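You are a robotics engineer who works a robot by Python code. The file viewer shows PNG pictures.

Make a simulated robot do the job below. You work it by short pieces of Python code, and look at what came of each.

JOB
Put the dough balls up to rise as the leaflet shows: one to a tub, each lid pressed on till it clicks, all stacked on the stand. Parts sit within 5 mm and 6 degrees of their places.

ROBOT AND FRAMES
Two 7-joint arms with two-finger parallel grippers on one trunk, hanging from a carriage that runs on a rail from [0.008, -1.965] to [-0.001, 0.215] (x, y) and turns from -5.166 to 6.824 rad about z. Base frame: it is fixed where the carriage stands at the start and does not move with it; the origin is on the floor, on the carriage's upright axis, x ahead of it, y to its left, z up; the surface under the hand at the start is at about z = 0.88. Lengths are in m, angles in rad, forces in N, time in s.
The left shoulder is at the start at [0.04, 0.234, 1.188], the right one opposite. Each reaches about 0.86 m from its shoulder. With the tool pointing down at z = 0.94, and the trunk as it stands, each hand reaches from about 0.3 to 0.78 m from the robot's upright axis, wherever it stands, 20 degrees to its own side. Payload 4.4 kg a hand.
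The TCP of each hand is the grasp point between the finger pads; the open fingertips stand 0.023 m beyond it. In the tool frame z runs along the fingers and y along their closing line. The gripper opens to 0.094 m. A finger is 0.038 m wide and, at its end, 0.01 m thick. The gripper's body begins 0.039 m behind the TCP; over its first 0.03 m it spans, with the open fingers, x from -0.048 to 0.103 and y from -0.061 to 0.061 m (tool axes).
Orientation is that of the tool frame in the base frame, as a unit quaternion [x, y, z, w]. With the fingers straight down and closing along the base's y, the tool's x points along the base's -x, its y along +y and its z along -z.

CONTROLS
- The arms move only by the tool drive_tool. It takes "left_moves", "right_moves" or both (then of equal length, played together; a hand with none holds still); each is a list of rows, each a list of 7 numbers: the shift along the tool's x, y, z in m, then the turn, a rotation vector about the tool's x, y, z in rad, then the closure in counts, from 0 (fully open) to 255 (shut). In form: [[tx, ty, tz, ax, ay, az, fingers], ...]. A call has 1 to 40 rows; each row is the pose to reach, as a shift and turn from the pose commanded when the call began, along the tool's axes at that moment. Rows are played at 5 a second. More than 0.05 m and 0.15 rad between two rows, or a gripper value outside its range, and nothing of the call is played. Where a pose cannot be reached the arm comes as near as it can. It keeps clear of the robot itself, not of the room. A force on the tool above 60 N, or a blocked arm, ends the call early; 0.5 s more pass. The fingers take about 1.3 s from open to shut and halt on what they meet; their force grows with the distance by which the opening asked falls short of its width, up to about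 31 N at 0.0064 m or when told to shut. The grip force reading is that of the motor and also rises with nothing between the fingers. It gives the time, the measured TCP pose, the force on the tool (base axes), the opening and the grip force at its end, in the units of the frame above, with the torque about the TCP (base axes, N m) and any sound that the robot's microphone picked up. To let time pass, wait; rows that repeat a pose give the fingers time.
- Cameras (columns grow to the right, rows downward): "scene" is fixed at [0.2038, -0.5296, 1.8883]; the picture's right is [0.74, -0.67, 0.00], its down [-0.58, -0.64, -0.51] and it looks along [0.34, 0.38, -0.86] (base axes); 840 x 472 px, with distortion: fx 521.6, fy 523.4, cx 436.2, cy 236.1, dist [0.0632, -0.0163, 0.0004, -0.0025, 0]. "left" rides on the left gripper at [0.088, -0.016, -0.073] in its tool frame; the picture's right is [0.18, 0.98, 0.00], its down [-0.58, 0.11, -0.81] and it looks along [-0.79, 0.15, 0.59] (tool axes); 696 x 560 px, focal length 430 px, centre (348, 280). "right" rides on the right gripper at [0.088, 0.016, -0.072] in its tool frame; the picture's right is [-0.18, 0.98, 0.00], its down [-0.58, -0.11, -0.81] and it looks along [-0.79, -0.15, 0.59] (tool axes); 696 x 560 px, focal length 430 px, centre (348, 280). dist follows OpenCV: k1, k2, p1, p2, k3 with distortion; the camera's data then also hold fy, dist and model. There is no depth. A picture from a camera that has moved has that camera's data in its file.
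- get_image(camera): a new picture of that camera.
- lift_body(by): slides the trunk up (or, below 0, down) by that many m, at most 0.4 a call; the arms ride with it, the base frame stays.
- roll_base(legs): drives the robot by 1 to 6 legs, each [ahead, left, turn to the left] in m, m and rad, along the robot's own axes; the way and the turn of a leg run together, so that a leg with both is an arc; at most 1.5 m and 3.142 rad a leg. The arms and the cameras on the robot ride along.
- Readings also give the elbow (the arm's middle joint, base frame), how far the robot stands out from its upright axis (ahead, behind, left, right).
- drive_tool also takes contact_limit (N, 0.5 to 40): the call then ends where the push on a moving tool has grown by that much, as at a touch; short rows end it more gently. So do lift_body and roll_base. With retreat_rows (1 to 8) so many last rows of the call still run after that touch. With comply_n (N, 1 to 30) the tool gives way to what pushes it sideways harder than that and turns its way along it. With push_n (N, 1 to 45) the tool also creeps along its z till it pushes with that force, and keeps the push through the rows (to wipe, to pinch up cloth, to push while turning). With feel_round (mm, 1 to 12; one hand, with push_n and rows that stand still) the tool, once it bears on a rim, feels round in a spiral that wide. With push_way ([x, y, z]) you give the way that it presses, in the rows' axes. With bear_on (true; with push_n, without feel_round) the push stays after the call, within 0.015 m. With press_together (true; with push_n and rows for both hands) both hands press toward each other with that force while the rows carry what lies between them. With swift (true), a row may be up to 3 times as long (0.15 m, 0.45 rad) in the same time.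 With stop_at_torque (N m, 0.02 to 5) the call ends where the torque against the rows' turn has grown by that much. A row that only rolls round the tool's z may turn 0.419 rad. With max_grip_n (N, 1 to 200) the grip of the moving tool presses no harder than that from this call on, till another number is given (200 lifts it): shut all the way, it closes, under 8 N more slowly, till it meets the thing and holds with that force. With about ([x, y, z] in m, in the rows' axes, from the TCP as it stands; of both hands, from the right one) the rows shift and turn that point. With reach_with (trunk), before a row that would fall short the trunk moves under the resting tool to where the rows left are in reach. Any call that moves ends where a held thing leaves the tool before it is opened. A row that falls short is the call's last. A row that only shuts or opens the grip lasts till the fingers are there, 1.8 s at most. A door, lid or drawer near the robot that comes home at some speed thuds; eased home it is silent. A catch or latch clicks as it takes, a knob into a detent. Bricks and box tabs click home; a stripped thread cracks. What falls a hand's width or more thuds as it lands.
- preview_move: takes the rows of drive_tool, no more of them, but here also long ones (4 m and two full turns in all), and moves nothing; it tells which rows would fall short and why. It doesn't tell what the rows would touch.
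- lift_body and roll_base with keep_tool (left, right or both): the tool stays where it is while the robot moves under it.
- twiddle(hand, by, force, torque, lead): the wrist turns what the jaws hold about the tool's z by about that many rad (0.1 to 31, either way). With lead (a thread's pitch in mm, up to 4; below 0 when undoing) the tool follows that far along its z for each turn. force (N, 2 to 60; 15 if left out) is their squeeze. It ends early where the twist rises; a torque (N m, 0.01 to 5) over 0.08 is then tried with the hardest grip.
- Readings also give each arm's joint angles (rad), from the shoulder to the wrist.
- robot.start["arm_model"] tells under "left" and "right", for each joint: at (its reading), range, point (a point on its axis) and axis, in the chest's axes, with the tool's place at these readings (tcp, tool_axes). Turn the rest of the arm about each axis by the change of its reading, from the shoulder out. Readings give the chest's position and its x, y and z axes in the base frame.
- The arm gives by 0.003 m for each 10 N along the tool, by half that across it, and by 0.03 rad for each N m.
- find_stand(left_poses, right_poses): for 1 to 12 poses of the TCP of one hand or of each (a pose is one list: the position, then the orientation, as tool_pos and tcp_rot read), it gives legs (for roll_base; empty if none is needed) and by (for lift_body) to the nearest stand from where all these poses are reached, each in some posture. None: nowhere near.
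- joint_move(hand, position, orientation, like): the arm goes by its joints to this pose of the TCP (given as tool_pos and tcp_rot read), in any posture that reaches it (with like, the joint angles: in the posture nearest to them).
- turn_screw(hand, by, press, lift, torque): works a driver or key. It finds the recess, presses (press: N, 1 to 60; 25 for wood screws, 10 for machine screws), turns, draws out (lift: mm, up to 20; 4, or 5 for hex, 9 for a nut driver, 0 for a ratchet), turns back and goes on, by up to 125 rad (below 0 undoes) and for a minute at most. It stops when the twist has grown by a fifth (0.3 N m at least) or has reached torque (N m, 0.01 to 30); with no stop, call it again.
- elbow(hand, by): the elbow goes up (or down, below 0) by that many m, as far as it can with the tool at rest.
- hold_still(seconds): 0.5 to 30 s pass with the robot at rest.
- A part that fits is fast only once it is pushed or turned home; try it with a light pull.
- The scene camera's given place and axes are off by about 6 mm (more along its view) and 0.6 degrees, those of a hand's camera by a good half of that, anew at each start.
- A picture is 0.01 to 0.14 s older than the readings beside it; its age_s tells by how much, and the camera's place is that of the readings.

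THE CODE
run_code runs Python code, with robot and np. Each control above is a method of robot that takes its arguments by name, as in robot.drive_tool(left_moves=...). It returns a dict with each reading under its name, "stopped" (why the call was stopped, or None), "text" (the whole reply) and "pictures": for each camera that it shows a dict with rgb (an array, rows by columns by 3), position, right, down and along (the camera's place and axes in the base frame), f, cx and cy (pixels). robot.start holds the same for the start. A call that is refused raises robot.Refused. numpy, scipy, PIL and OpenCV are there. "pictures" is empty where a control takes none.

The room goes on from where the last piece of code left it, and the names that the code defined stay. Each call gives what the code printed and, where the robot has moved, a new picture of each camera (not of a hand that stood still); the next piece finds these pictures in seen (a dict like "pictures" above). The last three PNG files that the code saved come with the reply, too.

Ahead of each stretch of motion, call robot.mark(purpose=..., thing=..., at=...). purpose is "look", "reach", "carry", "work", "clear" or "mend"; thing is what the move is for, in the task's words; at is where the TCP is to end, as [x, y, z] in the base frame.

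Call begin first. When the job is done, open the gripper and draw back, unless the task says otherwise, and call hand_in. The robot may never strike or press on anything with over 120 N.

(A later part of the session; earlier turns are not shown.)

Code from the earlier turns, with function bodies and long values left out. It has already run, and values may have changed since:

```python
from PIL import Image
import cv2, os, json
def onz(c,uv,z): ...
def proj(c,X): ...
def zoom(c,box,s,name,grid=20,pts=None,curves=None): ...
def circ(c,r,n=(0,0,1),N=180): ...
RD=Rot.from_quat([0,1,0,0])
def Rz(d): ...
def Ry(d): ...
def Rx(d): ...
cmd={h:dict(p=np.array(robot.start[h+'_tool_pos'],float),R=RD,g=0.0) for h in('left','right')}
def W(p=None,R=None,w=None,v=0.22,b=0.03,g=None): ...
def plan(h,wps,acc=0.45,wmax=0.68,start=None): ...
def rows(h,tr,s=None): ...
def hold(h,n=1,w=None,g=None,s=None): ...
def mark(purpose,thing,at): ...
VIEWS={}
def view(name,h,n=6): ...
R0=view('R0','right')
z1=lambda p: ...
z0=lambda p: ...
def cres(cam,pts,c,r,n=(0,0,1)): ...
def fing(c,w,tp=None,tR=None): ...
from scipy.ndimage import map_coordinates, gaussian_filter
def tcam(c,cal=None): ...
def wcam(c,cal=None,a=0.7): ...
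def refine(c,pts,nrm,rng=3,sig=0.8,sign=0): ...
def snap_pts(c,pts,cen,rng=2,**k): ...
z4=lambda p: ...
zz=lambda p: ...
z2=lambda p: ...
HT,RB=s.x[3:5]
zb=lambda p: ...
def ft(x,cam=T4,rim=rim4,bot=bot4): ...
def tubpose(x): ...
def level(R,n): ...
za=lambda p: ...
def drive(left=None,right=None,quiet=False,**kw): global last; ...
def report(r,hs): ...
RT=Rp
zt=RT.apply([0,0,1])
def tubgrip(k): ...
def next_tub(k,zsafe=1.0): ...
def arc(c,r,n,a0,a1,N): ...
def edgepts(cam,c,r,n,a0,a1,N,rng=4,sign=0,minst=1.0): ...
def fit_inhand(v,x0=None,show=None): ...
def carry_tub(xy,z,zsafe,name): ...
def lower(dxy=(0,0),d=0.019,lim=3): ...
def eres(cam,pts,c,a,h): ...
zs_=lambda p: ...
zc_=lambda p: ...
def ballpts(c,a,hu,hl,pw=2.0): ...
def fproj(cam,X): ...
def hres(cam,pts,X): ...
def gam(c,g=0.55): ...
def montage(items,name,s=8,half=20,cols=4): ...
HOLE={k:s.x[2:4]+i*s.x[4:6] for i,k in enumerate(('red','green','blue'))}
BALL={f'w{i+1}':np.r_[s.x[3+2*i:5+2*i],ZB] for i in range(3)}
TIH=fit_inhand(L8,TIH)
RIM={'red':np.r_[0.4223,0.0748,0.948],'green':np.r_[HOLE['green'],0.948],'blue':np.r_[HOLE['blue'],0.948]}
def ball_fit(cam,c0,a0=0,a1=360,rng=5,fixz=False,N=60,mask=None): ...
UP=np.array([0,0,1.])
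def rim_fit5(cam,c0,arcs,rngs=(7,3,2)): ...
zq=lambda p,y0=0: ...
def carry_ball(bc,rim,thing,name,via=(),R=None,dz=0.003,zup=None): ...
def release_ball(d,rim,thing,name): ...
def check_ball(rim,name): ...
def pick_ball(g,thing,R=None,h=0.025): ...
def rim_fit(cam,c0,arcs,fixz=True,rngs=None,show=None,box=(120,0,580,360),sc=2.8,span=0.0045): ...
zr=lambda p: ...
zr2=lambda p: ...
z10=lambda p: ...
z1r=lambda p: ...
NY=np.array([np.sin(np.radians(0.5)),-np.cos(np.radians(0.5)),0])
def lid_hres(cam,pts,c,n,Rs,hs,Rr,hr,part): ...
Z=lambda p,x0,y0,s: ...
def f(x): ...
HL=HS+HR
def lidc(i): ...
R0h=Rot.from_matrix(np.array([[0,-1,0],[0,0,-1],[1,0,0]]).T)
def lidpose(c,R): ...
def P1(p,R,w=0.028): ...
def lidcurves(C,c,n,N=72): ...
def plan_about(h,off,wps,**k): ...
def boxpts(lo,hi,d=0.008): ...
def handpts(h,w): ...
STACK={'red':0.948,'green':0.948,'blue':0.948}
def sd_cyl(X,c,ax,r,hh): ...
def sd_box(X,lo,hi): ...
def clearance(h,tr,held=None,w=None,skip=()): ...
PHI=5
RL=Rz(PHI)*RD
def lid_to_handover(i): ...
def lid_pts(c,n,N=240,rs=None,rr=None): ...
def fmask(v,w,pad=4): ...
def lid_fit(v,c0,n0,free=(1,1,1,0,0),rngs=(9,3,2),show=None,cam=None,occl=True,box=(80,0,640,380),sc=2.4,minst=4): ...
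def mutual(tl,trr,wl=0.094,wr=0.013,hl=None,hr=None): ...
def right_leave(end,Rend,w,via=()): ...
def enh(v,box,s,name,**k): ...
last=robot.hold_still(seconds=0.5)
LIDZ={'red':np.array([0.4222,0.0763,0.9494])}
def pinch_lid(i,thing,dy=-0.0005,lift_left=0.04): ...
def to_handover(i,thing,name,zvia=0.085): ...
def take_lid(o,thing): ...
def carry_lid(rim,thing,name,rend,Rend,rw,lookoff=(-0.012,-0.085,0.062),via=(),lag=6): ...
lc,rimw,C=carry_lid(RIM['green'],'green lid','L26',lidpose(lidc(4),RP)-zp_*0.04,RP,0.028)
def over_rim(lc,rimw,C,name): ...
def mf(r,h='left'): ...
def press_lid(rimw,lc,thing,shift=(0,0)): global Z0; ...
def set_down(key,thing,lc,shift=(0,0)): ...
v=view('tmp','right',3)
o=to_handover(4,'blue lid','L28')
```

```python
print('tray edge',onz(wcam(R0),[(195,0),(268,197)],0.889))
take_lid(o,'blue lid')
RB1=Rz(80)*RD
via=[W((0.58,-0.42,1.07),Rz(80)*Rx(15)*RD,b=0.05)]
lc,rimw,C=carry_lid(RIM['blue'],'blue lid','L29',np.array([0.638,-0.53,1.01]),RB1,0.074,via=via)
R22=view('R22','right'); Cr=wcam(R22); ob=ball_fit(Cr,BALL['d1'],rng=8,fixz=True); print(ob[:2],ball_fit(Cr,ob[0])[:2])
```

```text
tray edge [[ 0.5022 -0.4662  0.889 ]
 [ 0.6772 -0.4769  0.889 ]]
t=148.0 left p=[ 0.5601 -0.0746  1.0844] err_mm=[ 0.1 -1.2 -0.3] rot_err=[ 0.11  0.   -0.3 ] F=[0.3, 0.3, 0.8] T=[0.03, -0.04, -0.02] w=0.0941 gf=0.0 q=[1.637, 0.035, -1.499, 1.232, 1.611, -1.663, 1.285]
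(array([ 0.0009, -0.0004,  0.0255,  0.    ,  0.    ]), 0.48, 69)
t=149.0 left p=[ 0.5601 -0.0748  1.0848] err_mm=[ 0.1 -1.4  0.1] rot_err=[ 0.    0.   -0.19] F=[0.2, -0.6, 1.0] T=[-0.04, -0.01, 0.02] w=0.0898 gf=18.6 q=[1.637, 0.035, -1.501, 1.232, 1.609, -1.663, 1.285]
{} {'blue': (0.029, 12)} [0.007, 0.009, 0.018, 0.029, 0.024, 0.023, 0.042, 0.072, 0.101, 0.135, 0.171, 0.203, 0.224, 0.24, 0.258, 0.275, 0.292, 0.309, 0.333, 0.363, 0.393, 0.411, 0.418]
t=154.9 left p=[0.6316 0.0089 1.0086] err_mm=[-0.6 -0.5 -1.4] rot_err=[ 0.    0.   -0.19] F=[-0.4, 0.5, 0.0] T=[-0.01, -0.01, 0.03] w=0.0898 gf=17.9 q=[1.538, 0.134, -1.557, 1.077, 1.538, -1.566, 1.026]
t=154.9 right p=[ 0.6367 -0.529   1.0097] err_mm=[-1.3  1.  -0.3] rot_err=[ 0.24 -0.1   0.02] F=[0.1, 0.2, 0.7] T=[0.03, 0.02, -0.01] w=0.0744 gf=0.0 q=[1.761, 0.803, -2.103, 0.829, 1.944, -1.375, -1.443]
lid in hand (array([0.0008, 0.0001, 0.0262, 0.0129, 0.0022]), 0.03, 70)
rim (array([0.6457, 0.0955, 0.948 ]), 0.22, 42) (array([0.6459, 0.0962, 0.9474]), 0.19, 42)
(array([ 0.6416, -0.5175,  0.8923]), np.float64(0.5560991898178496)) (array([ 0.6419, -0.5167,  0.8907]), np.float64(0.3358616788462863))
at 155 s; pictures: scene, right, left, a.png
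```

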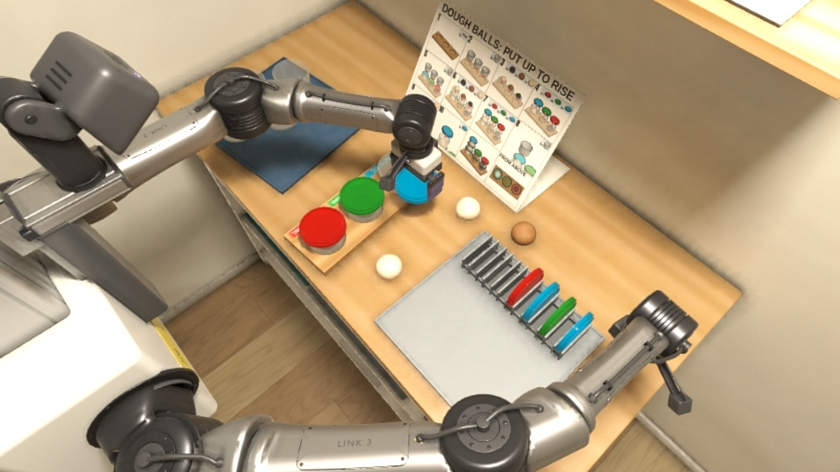

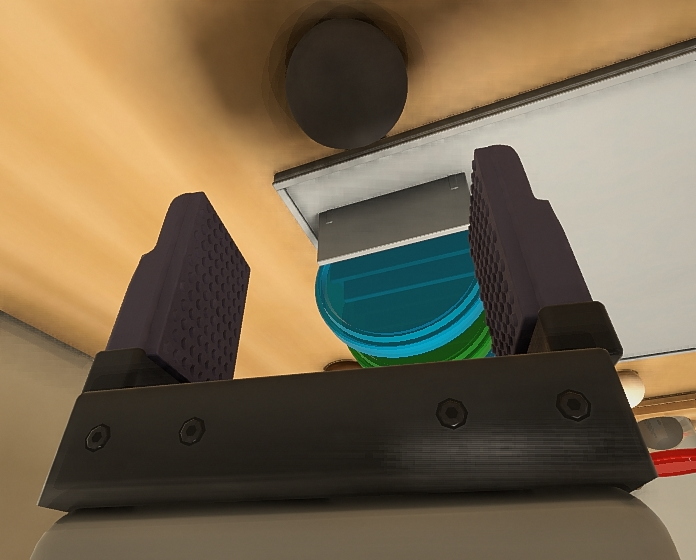

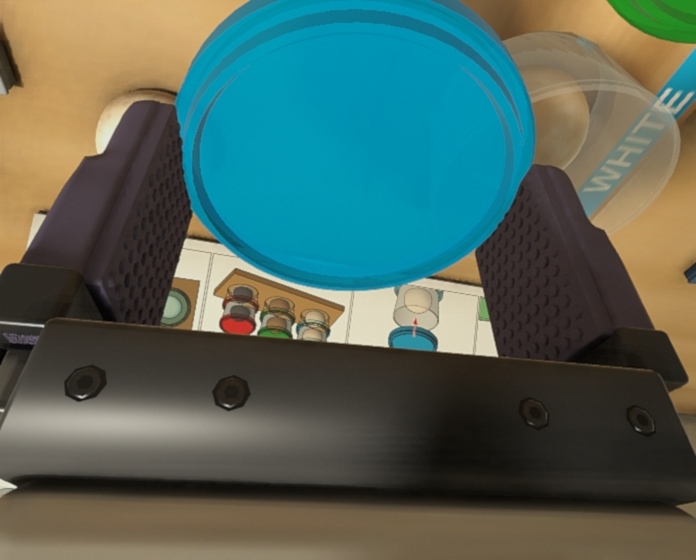

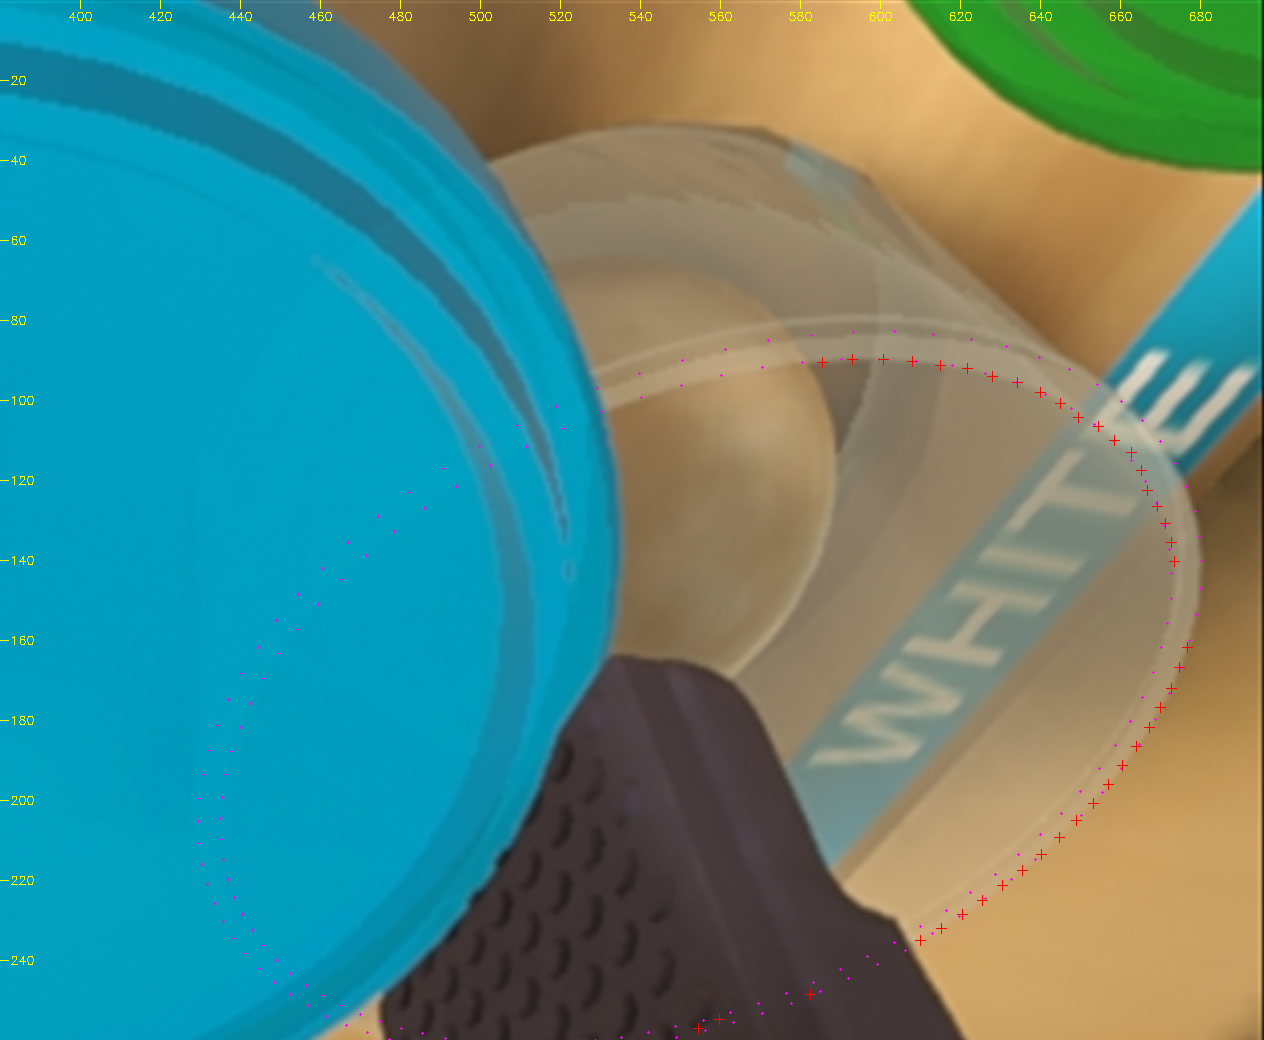

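```python
BALL['d1']=np.array([0.6416,-0.517,0.8915])
v=over_rim(lc,rimw,C,'L30')
```

```text
t=156.6 left p=[0.6466 0.0945 0.9838] err_mm=[-0.  -1.1 -1. ] rot_err=[ 0.    0.   -0.19] F=[-0.3, 0.6, -0.1] T=[0.0, 0.01, 0.02] w=0.0898 gf=18.4 q=[1.501, 0.3, -1.567, 1.138, 1.518, -1.529, 0.922]
lid world [0.6458 0.0953 0.9583]
at 157 s; pictures: scene, left, c.png
```

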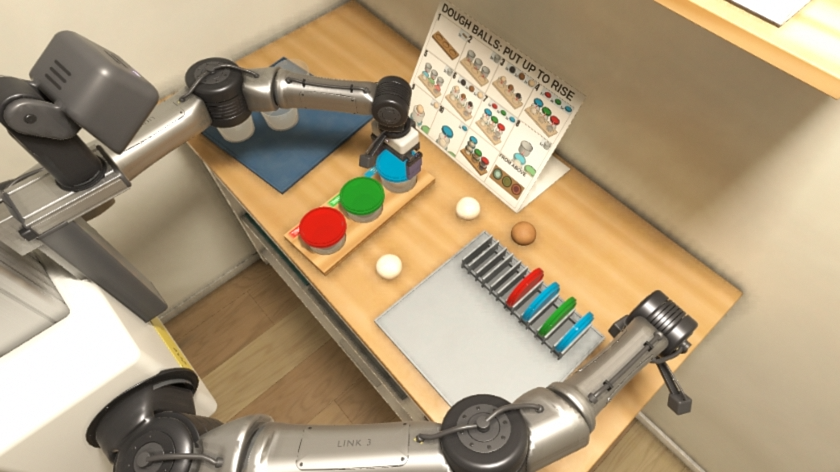

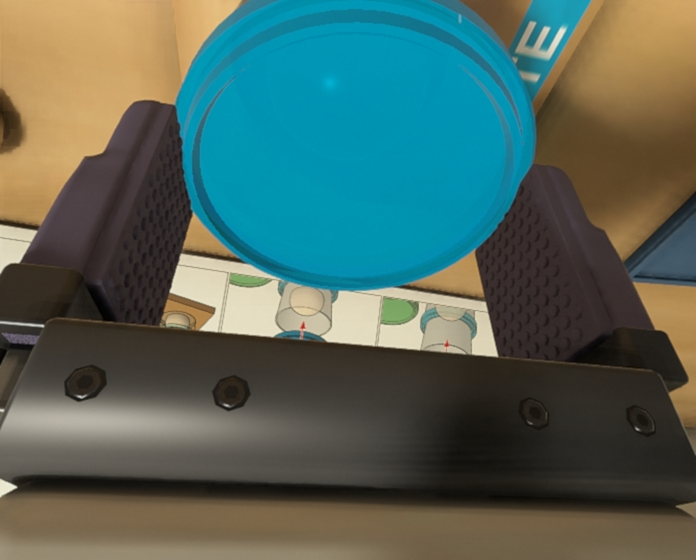

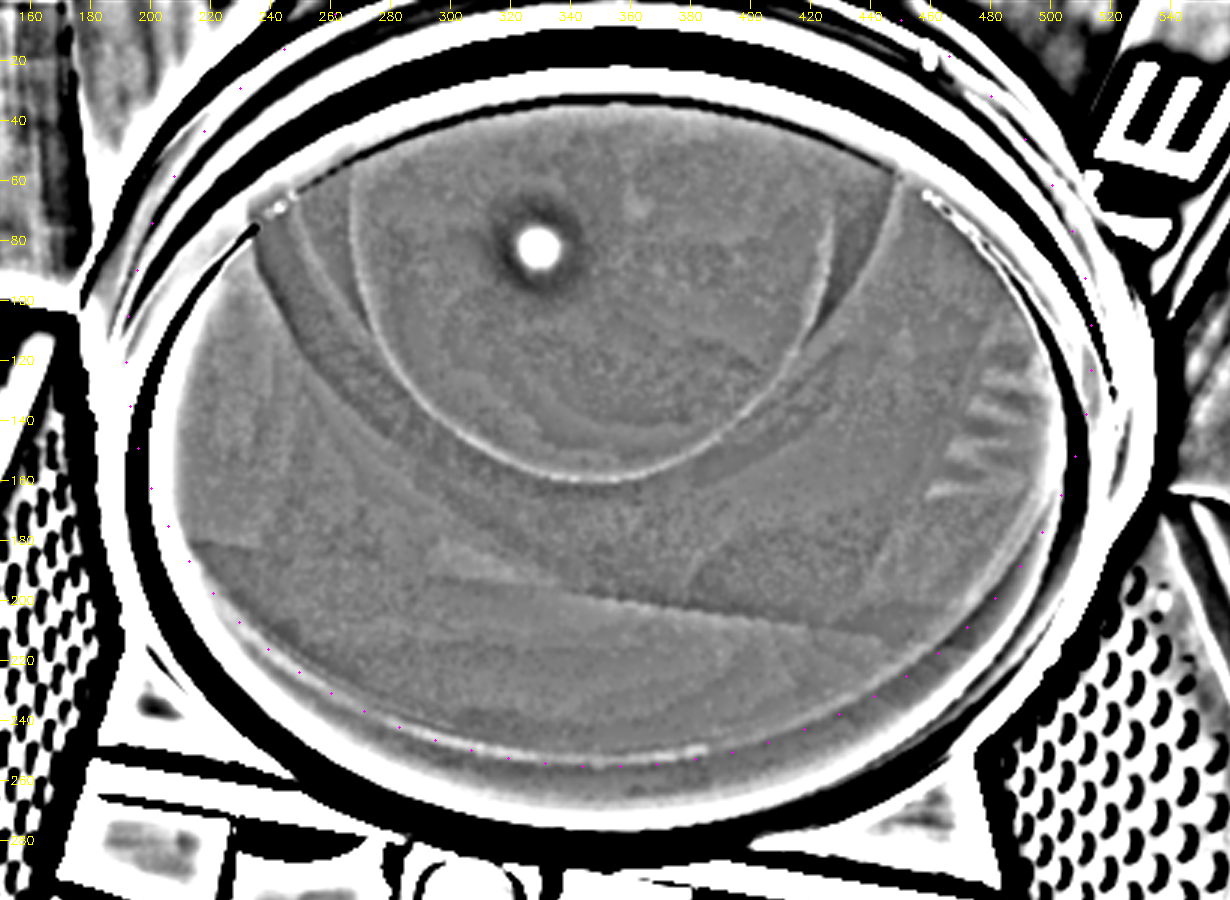

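```python
def press_lid(rimw,lc,thing,shift=(0,0),corr=(0,0)):
    p=cmd['left']['p']+np.r_[corr,0]; zhome=rimw[2]+0.0272
    mark('work',thing,np.r_[p[:2],zhome])
    r=drive(left=plan('left',[W(p-[0,0,0.0015],v=0.008,b=0),W(p-[0,0,0.014],v=0.008)]),contact_limit=4); snapd='snap' in r['text']
    z=last['left_tool_pos'][2]; print('z over home mm',round((z-zhome)*1e3,1),'snap',snapd)
    if z-zhome>0.0035: print('NOT DOWN'); return False
    c=cmd['left']; z0=min(c['p'][2],zhome+0.0005); Q=lambda dz,s=(0,0):dict(p=np.r_[c['p'][:2]+s,z0+dz],R=c['R'],g=c['g'])
    r=drive(left=[Q(-0.003),Q(-0.0065),Q(-0.0065),Q(-0.0065)]); print(mf(r)); snapd|='snap' in r['text']
    va=view('pa','left',8); xa=lid_fit(va,lc,[0,0,-1],free=(1,1,1,1,1),rngs=(4,2)); print('pressed',xa)
    r=drive(left=[Q(-0.002),Q(0.002),Q(0.0042,shift),Q(0.0042,shift)])
    vb=view('pb','left',8); xb=lid_fit(vb,lc,[0,0,-1],free=(1,1,1,1,1),rngs=(4,2)); print('lifted',xb)
    enh(va,(180,20,530,280),2,'_a.png'); enh(vb,(180,20,530,280),2,'_b.png')
    Image.fromarray(np.hstack([np.array(Image.open('_a.png')),np.array(Image.open('_b.png'))])).save('b.png'); os.remove('_a.png'); os.remove('_b.png')
    global Z0; Z0=z0; return snapd
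print(press_lid(rimw,lc,'blue lid',corr=(0,-0.0007)))
```

```text
t=158.4 left p=[0.6465 0.0926 0.9804] err_mm=[-0.1 -2.3 -0. ] rot_err=[ 0.    0.   -0.19] F=[-1.9, -0.3, 0.9] T=[0.04, 0.01, 0.01] w=0.0898 gf=18.2 q=[1.494, 0.297, -1.567, 1.133, 1.511, -1.525, 0.92]
   >> stopped in row 6 (left hand): the force on the tool changed by as much as was asked; the commanded pose now lies on the row's line, as far along as the tool got
z over home mm 5.2 snap False
NOT DOWN
False
at 158 s; pictures: scene, left
```

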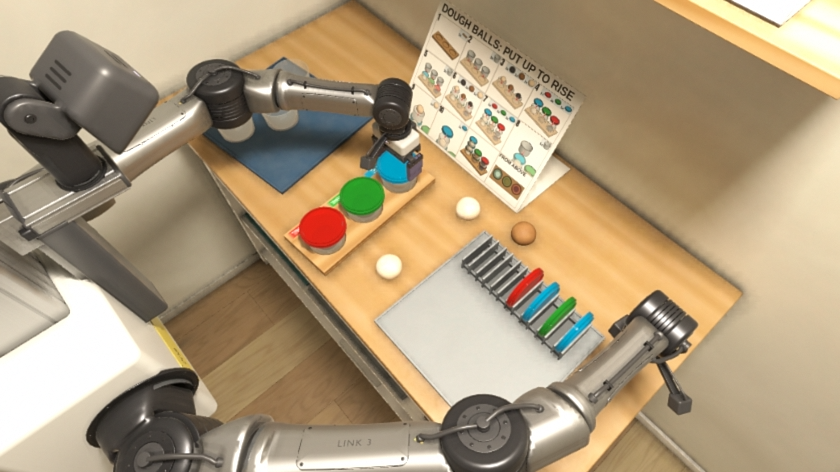

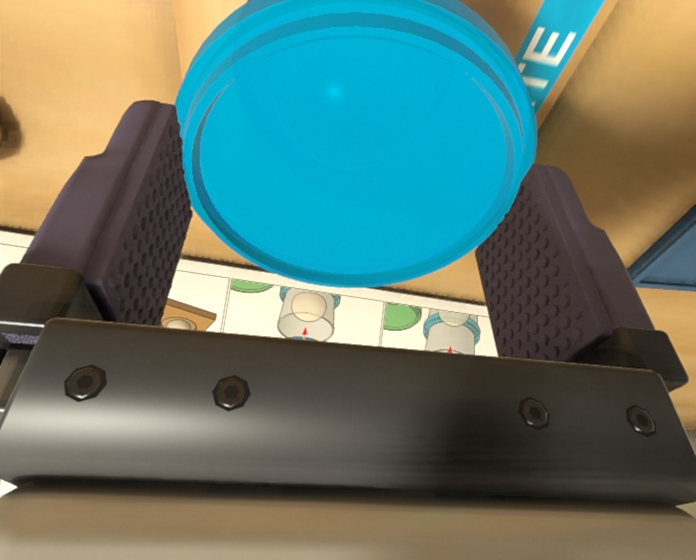

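```python
L31=view('L31','left',12); x=lid_fit(L31,lc,[0,0,-1],free=(1,1,1,1,1),rngs=(6,3,2)); print(x,np.degrees(x[0][3:]))
T=tcam(L31)
def ridge_fit(v,c0,r=0.0458,a0=115,a1=245,show=None):
    "far arc of the rim, seen through the lid, in the tool frame"
    T=tcam(v); im=v['rgb'].astype(float); g=im[...,0]+2*im[...,1]+2*im[...,2]; hp=np.clip(gaussian_filter(g,0.9)-gaussian_filter(g,3),-4,4)
    n=v['tR'].inv().apply([0,0,1]); best=[]
    for dx in np.arange(-0.003,0.0031,0.0001):
        for dy in np.arange(-0.003,0.0031,0.0001):
            p=fproj(T,arc(np.array(c0)+[dx,dy,0],r,n,a0,a1,120)); best.append((map_coordinates(hp,[p[:,1],p[:,0]],order=1).mean(),dx,dy))
    best.sort(reverse=True); c=np.array(c0)+[best[0][1],best[0][2],0]
    if show: enh(v,(150,0,560,300),3,show,curves=[fproj(T,arc(c,r,n,a0,a1,24))])
    return c,round(best[0][0],2)
for nm,rz in (('L19',0.948),('L27',0.948),('L30',0.948),('L31',0.948)):
    v=VIEWS[nm]; C=wcam(v,a=.5); xl=lid_fit(v,lc,[0,0,-1],free=(1,1,1,1,1),rngs=(6,3,2))[0]
    print(nm,'lid',xl,'rim',ridge_fit(v,[0,0,C['P'][2]-rz],a0=130,a1=230,show='c.png' if nm=='L31' else None))
```

```text
(array([ 0.0011,  0.0001,  0.026 , -0.0247,  0.0007]), 0.22, 68) [-1.4174  0.0399]
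L19 lid [ 0.0004  0.0001  0.0262 -0.0307  0.0019] rim (array([ 0.0011, -0.0013,  0.0367]), np.float64(1.39))
L27 lid [-0.     -0.      0.0263 -0.0364  0.0013] rim (array([ 0.0007, -0.0006,  0.0367]), np.float64(2.65))
L30 lid [0.0009 0.0001 0.026  0.0097 0.0024] rim (array([ 0.0014, -0.0012,  0.0363]), np.float64(2.98))
L31 lid [ 0.0011  0.0001  0.026  -0.0247  0.0007] rim (array([-0.0005,  0.0008,  0.0324]), np.float64(3.67))
at 158 s; pictures: c.png
```

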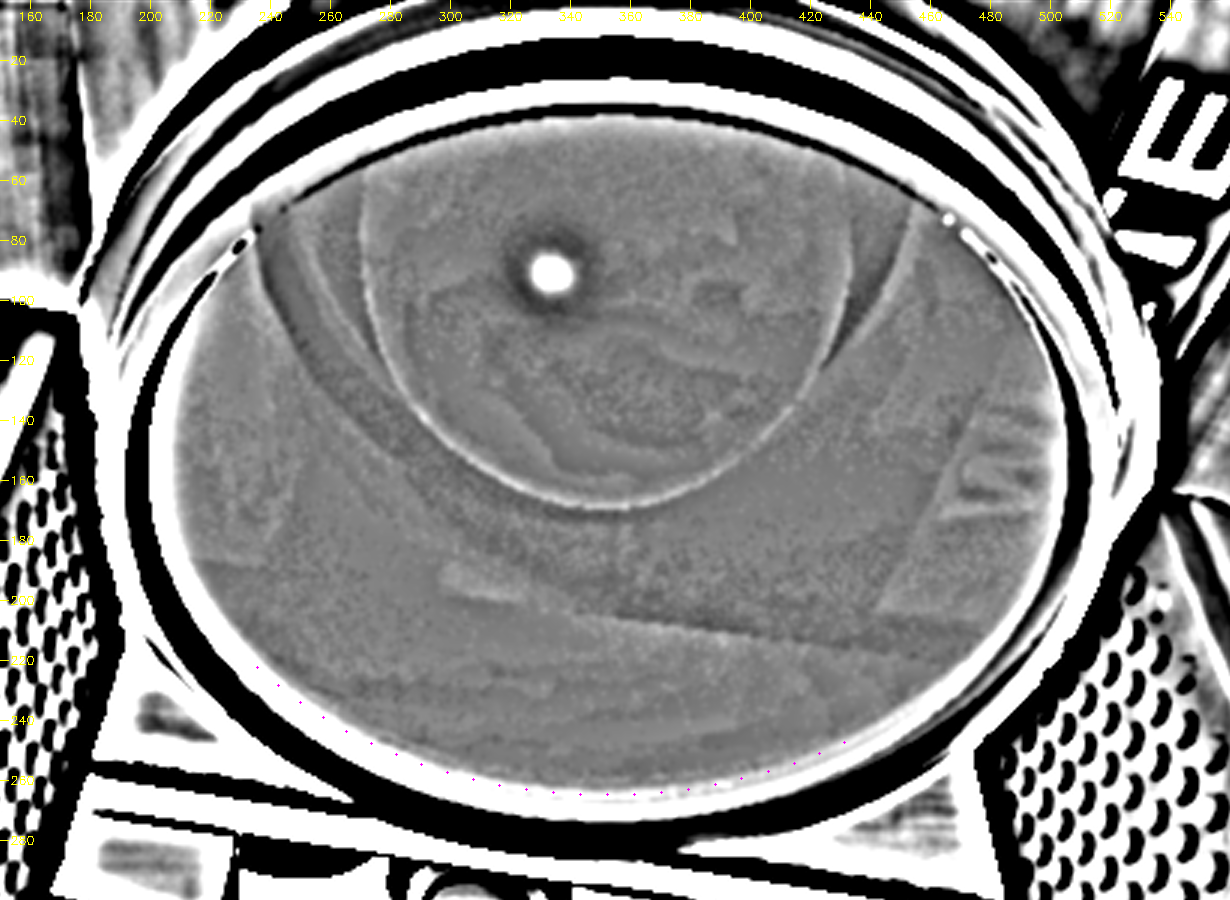

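```python
c=cmd['left']; p=c['p']+[-0.0005,0.0011,0.002]
mark('mend','blue lid',np.r_[p[:2],0.9752])
drive(left=[dict(p=c['p']+[0,0.0003,0.0015],R=c['R'],g=c['g']),dict(p=p,R=c['R'],g=c['g'])])
L32=view('L32','left',12); v=L32; C=wcam(v,a=.5); xl=lid_fit(v,lc,[0,0,-1],free=(1,1,1,1,1),rngs=(6,3,2))[0]
print('lid',xl,'rim',ridge_fit(v,[0,0,C['P'][2]-0.948],a0=130,a1=230,show='c.png'))
```

```text
t=159.0 left p=[0.6465 0.0954 0.981 ] err_mm=[ 0.4 -0.6 -1.4] rot_err=[ 0.    0.   -0.19] F=[0.0, 0.5, 0.5] T=[0.02, 0.0, 0.01] w=0.0898 gf=17.6 q=[1.496, 0.302, -1.564, 1.138, 1.513, -1.529, 0.922]
lid [ 0.0011  0.0001  0.026  -0.0227  0.0011] rim (array([-0.    , -0.0012,  0.0337]), np.float64(3.27))
at 159 s; pictures: scene, c.png
```

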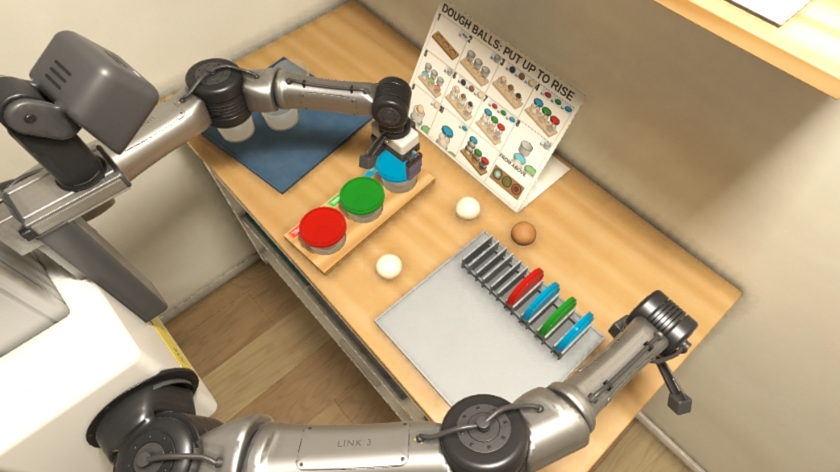

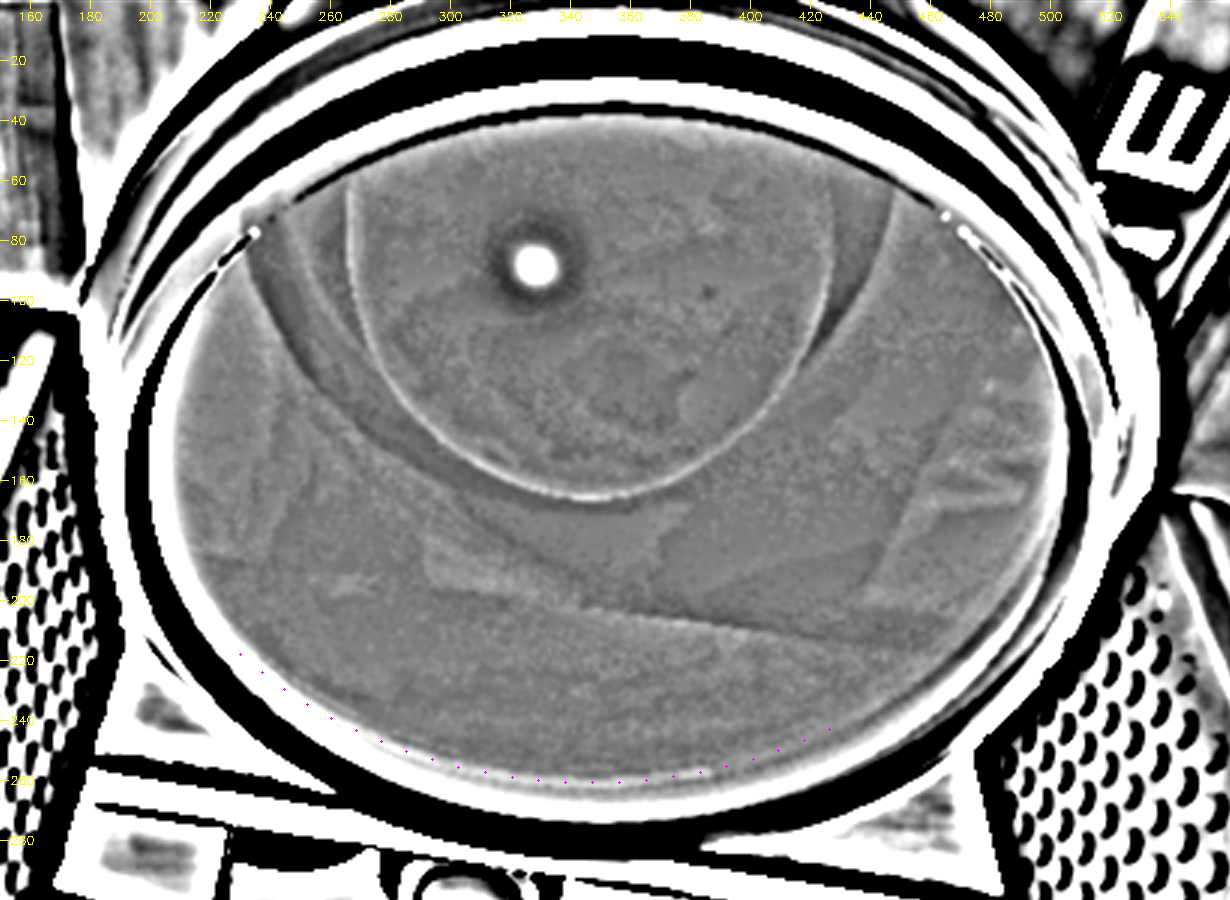

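```python
def press_lid(rimw,lc,thing,shift=(0,0),corr=(0,0),lim=8):
    p=cmd['left']['p']+np.r_[corr,0]; zhome=rimw[2]+0.0272
    mark('work',thing,np.r_[p[:2],zhome])
    r=drive(left=plan('left',[W(p-[0,0,0.001],v=0.008,b=0),W(np.r_[p[:2],zhome-0.005],v=0.008)]),contact_limit=lim); snapd='snap' in r['text']
    z=last['left_tool_pos'][2]; print('z over home mm',round((z-zhome)*1e3,1),'snap',snapd)
    if z-zhome>0.0035: print('NOT DOWN'); return False
    c=cmd['left']; z0=min(z,zhome+0.0005); Q=lambda dz,s=(0,0):dict(p=np.r_[c['p'][:2]+s,z0+dz],R=c['R'],g=c['g'])
    r=drive(left=[Q(-0.0045),Q(-0.0068),Q(-0.0068),Q(-0.0068)]); print(mf(r)); snapd|='snap' in r['text']
    va=view('pa','left',8); xa=lid_fit(va,lc,[0,0,-1],free=(1,1,1,1,1),rngs=(4,2)); print('pressed',xa)
    r=drive(left=[Q(-0.002),Q(0.002),Q(0.0042,shift),Q(0.0042,shift)])
    vb=view('pb','left',8); xb=lid_fit(vb,lc,[0,0,-1],free=(1,1,1,1,1),rngs=(4,2)); print('lifted',xb)
    enh(va,(180,20,530,280),2,'_a.png'); enh(vb,(180,20,530,280),2,'_b.png')
    Image.fromarray(np.hstack([np.array(Image.open('_a.png')),np.array(Image.open('_b.png'))])).save('b.png'); os.remove('_a.png'); os.remove('_b.png')
    global Z0; Z0=z0; return snapd
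print(press_lid(rimw,lc,'blue lid',corr=(0,-0.0004)))
```

```text
t=161.1 left p=[0.6469 0.0946 0.9749] err_mm=[ 0.8 -1.  -0. ] rot_err=[ 0.    0.   -0.19] F=[0.7, 0.1, 0.7] T=[0.0, -0.03, 0.0] w=0.0898 gf=18.1 q=[1.485, 0.3, -1.564, 1.136, 1.504, -1.522, 0.922]
   >> heard: snap / stopped in row 8 (left hand): the force on the tool changed by as much as was asked; the commanded pose now lies on the row's line, as far along as the tool got
z over home mm -0.3 snap True
t=162.0 left p=[0.6475 0.0939 0.9753] err_mm=[ 1.4 -1.7  7.2] rot_err=[ 0.    0.   -0.19] F=[-3.2, 0.9, 14.4] T=[0.07, 0.08, 0.01] w=0.0898 gf=17.8 q=[1.484, 0.298, -1.562, 1.133, 1.503, -1.522, 0.92]
['left_mean force: [-3.8, 0.85, 13.94]']
pressed (array([ 0.001 ,  0.    ,  0.026 , -0.0008,  0.0024]), 0.23, 70)
t=163.1 left p=[0.6459 0.0943 0.9799] err_mm=[-0.2 -1.3  0.8] rot_err=[ 0.    0.   -0.19] F=[0.8, 0.3, -0.1] T=[0.01, 0.03, -0.02] w=0.0898 gf=18.1 q=[1.489, 0.3, -1.557, 1.136, 1.504, -1.531, 0.922]
lifted (array([ 0.001 , -0.    ,  0.0259, -0.0032,  0.0028]), 0.19, 68)
True
at 163 s; pictures: scene, b.png
```

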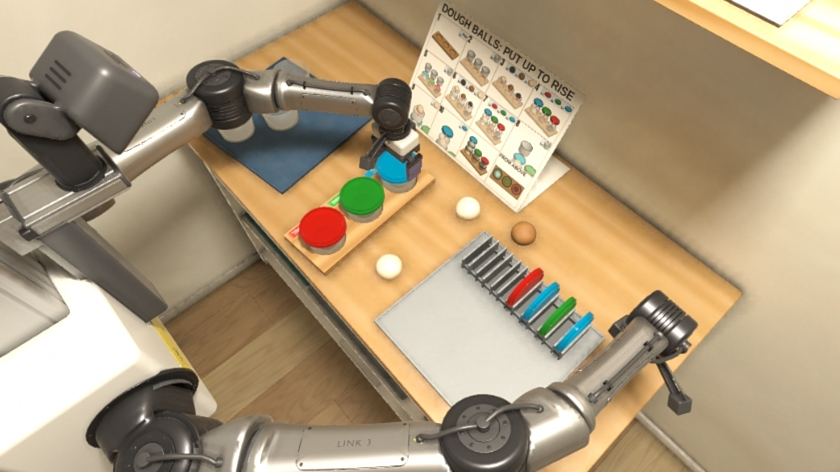

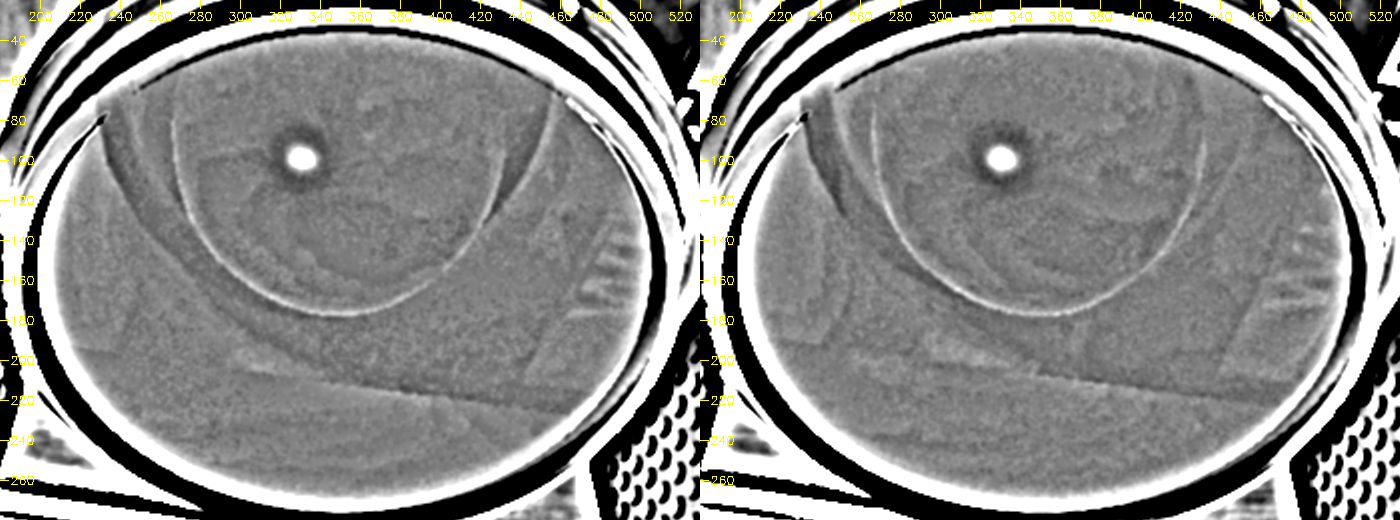

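```python
set_down('blue','blue lid',lc,(-0.0006,-0.0003))
def goto_tub(k,zup):
    p=cmd['left']['p'].copy(); g=tubgrip(k); mark('reach','tub',g)
    tr=plan('left',[W(np.r_[p[:2],zup],v=0.12,b=0.02),W(g-zt*0.07,RT,w=0.028,b=0.02),W(g,v=0.07)]); print(clearance('left',tr[2:]))
    drive(left=tr)
    v=view('tmp','left',4); print('tub before grip'); return fit_inhand(v,TIH)
goto_tub('F',1.02)
def carry_tub(xy,z,zsafe,name):
    drive(left=hold('left',1,g=255),max_grip_n=16); assert 0.005<last['left_gripper_width']<0.009
    v=view(name+'g','left'); x=fit_inhand(v,TIH); b,n=tubpose(x); R=level(RT,n)
    tgt=np.r_[xy,z]-R.apply(b); p=cmd['left']['p']; mark('carry','tub',tgt-[0,0,0.011])
    zs=max(zsafe,tgt[2]+0.028)
    tr=plan('left',[W(np.r_[p[:2],zsafe],v=0.14,b=0.03),W(np.r_[tgt[:2]+[0,0.12],zs],R,b=0.04),W(np.r_[tgt[:2],zs],b=0.02),W(tgt,v=0.07)])
    print(clearance('left',tr,np.r_[circ(b,RB,n,30),circ(x[:3],0.0466,n,30)],0.007))
    drive(left=tr)
    v=view(name,'left'); x=fit_inhand(v,x); b,n=tubpose(x); C=wcam(v,a=.5); print('tub bottom',C['P']+C['Rt'].apply(b),'axis',C['Rt'].apply(n)); return v,x
v,x=carry_tub(HOLE['red'],0.962,1.025,'L33')
b,n=tubpose(x); C=wcam(v,a=.5)
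zoom(v,(300,0,696,300),3.3,'a.png',curves=lidcurves(C,LIDZ['red'],UP)+[proj(tcam(v),circ(b,RB,n,40))])
```

```text
t=164.3 left p=[0.6464 0.0938 0.9748] err_mm=[ 0.9 -1.5  0.2] rot_err=[ 0.    0.   -0.19] F=[0.1, 0.2, 2.2] T=[-0.03, 0.0, 0.02] w=0.0943 gf=0.1 q=[1.482, 0.3, -1.557, 1.138, 1.499, -1.524, 0.923]
lid rests at [0.6448 0.0944 0.9488] off place mm [0.6 0. ] tilt [0.2 0.2]
{}
t=168.6 left p=[0.4483 0.4478 0.9439] err_mm=[0.4 0.9 1.3] rot_err=[-0.04  0.15 -0.11] F=[-0.9, 0.0, 0.1] T=[0.02, 0.02, -0.03] w=0.0436 gf=0.1 q=[1.415, 1.299, -1.628, 1.897, 1.374, -1.452, 0.621]
tub before grip
in hand [-0.0002  0.0412  0.0033] [0.0322 6.0382] bottom [-0.0002  0.0352  0.06  ] med res 0.23 81
t=170.1 left p=[0.4484 0.4478 0.9437] err_mm=[0.5 0.9 1.1] rot_err=[-0.04  0.15 -0.11] F=[-0.1, 0.4, 0.3] T=[-0.05, 0.0, 0.02] w=0.0071 gf=23.8 q=[1.415, 1.299, -1.628, 1.895, 1.375, -1.452, 0.621]
in hand [-0.0004  0.0419  0.0032] [-0.0567  5.8214] bottom [-0.0004  0.0361  0.0599] med res 0.24 90
{'red': (0.006, 15), 'table': (0.015, 0), 'green': (0.022, 15)}
t=173.7 left p=[0.4211 0.0328 1.0183] err_mm=[-1.1 -1.1  0.4] rot_err=[ 0.14 -0.06 -0.01] F=[0.4, -0.2, -1.2] T=[-0.01, 0.02, -0.02] w=0.007 gf=22.9 q=[1.567, 0.375, -1.576, 1.976, 1.566, -1.67, 1.599]
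in hand [-0.0002  0.0421  0.003 ] [0.0476 6.1213] bottom [-0.0002  0.036   0.0597] med res 0.03 89
tub bottom [0.422  0.0753 0.9625] axis [-0.0028  0.0028  1.    ]
at 174 s; pictures: scene, left, a.png
```

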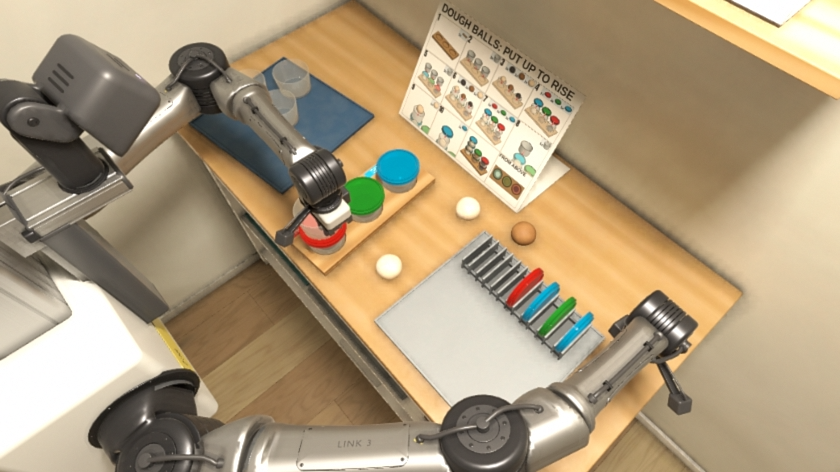

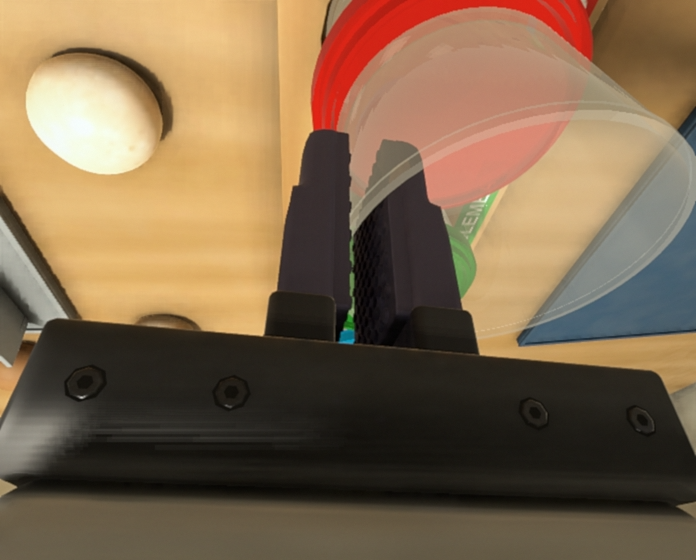

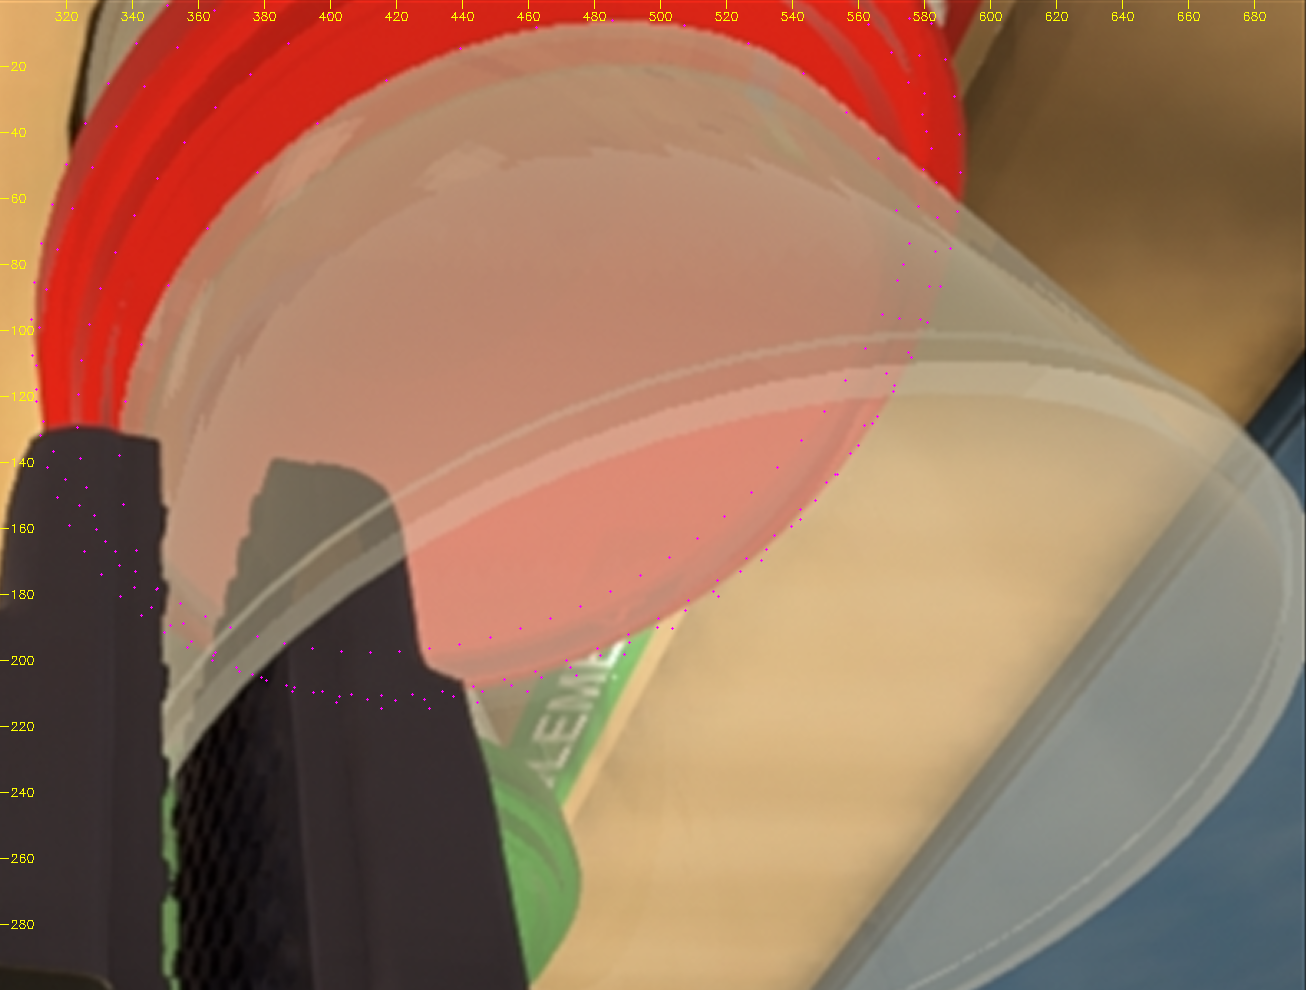

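```python
def lid_under(v,x,key):
    C=wcam(v,a=.5); b,n=tubpose(x); o=lid_fit(v,LIDZ[key],UP,free=(1,1,1,0,0),rngs=(5,3,2),cam=C,minst=3,show='a.png',box=(280,0,696,300),sc=3)
    d=o[0][:3]-(C['P']+C['Rt'].apply(b)); print('lid',o,'lid - tub bottom mm',np.round(d*1e3,1)); return d
def stack_tub(v,x,key):
    d=lid_under(v,x,key); assert np.hypot(*d[:2])<0.003
    dd=d[:2]*0.7 if np.hypot(*d[:2])>0.0007 else np.zeros(2)
    r=lower(dd,d=0.016)
    v=view('tmp','left'); x=fit_inhand(v,x); d=lid_under(v,x,key); C=wcam(v,a=.5); rim=C['P']+C['Rt'].apply(x[:3]); print('rim',rim,'off place mm',np.round((rim[:2]-HOLE[key])*1e3,1)); return rim,d
rim,d=stack_tub(v,x,'red')
```

```text
lid (array([0.4217, 0.0766, 0.9489, 0.    , 0.    ]), 0.15, 55) lid - tub bottom mm [ -0.2   1.3 -13.6]
t=175.5 left p=[0.4223 0.0346 1.0077] err_mm=[ 0.3 -0.2  0. ] rot_err=[ 0.14 -0.06 -0.01] F=[0.6, 0.3, 0.9] T=[0.0, 0.05, 0.04] w=0.007 gf=22.8 q=[1.55, 0.379, -1.588, 1.977, 1.543, -1.66, 1.597]
   >> stopped in row 7 (left hand): the force on the tool changed by as much as was asked; the commanded pose now lies on the row's line, as far along as the tool got
in hand [-0.0002  0.042   0.0029] [-0.0385  5.9321] bottom [-0.0002  0.0361  0.0596] med res 0.03 89
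lid (array([0.4222, 0.0767, 0.9491, 0.    , 0.    ]), 0.05, 58) lid - tub bottom mm [-0.2 -0.1 -3.1]
rim [0.4224 0.0768 1.0092] off place mm [-0.2  1. ]
at 176 s; pictures: scene, left, a.png
```

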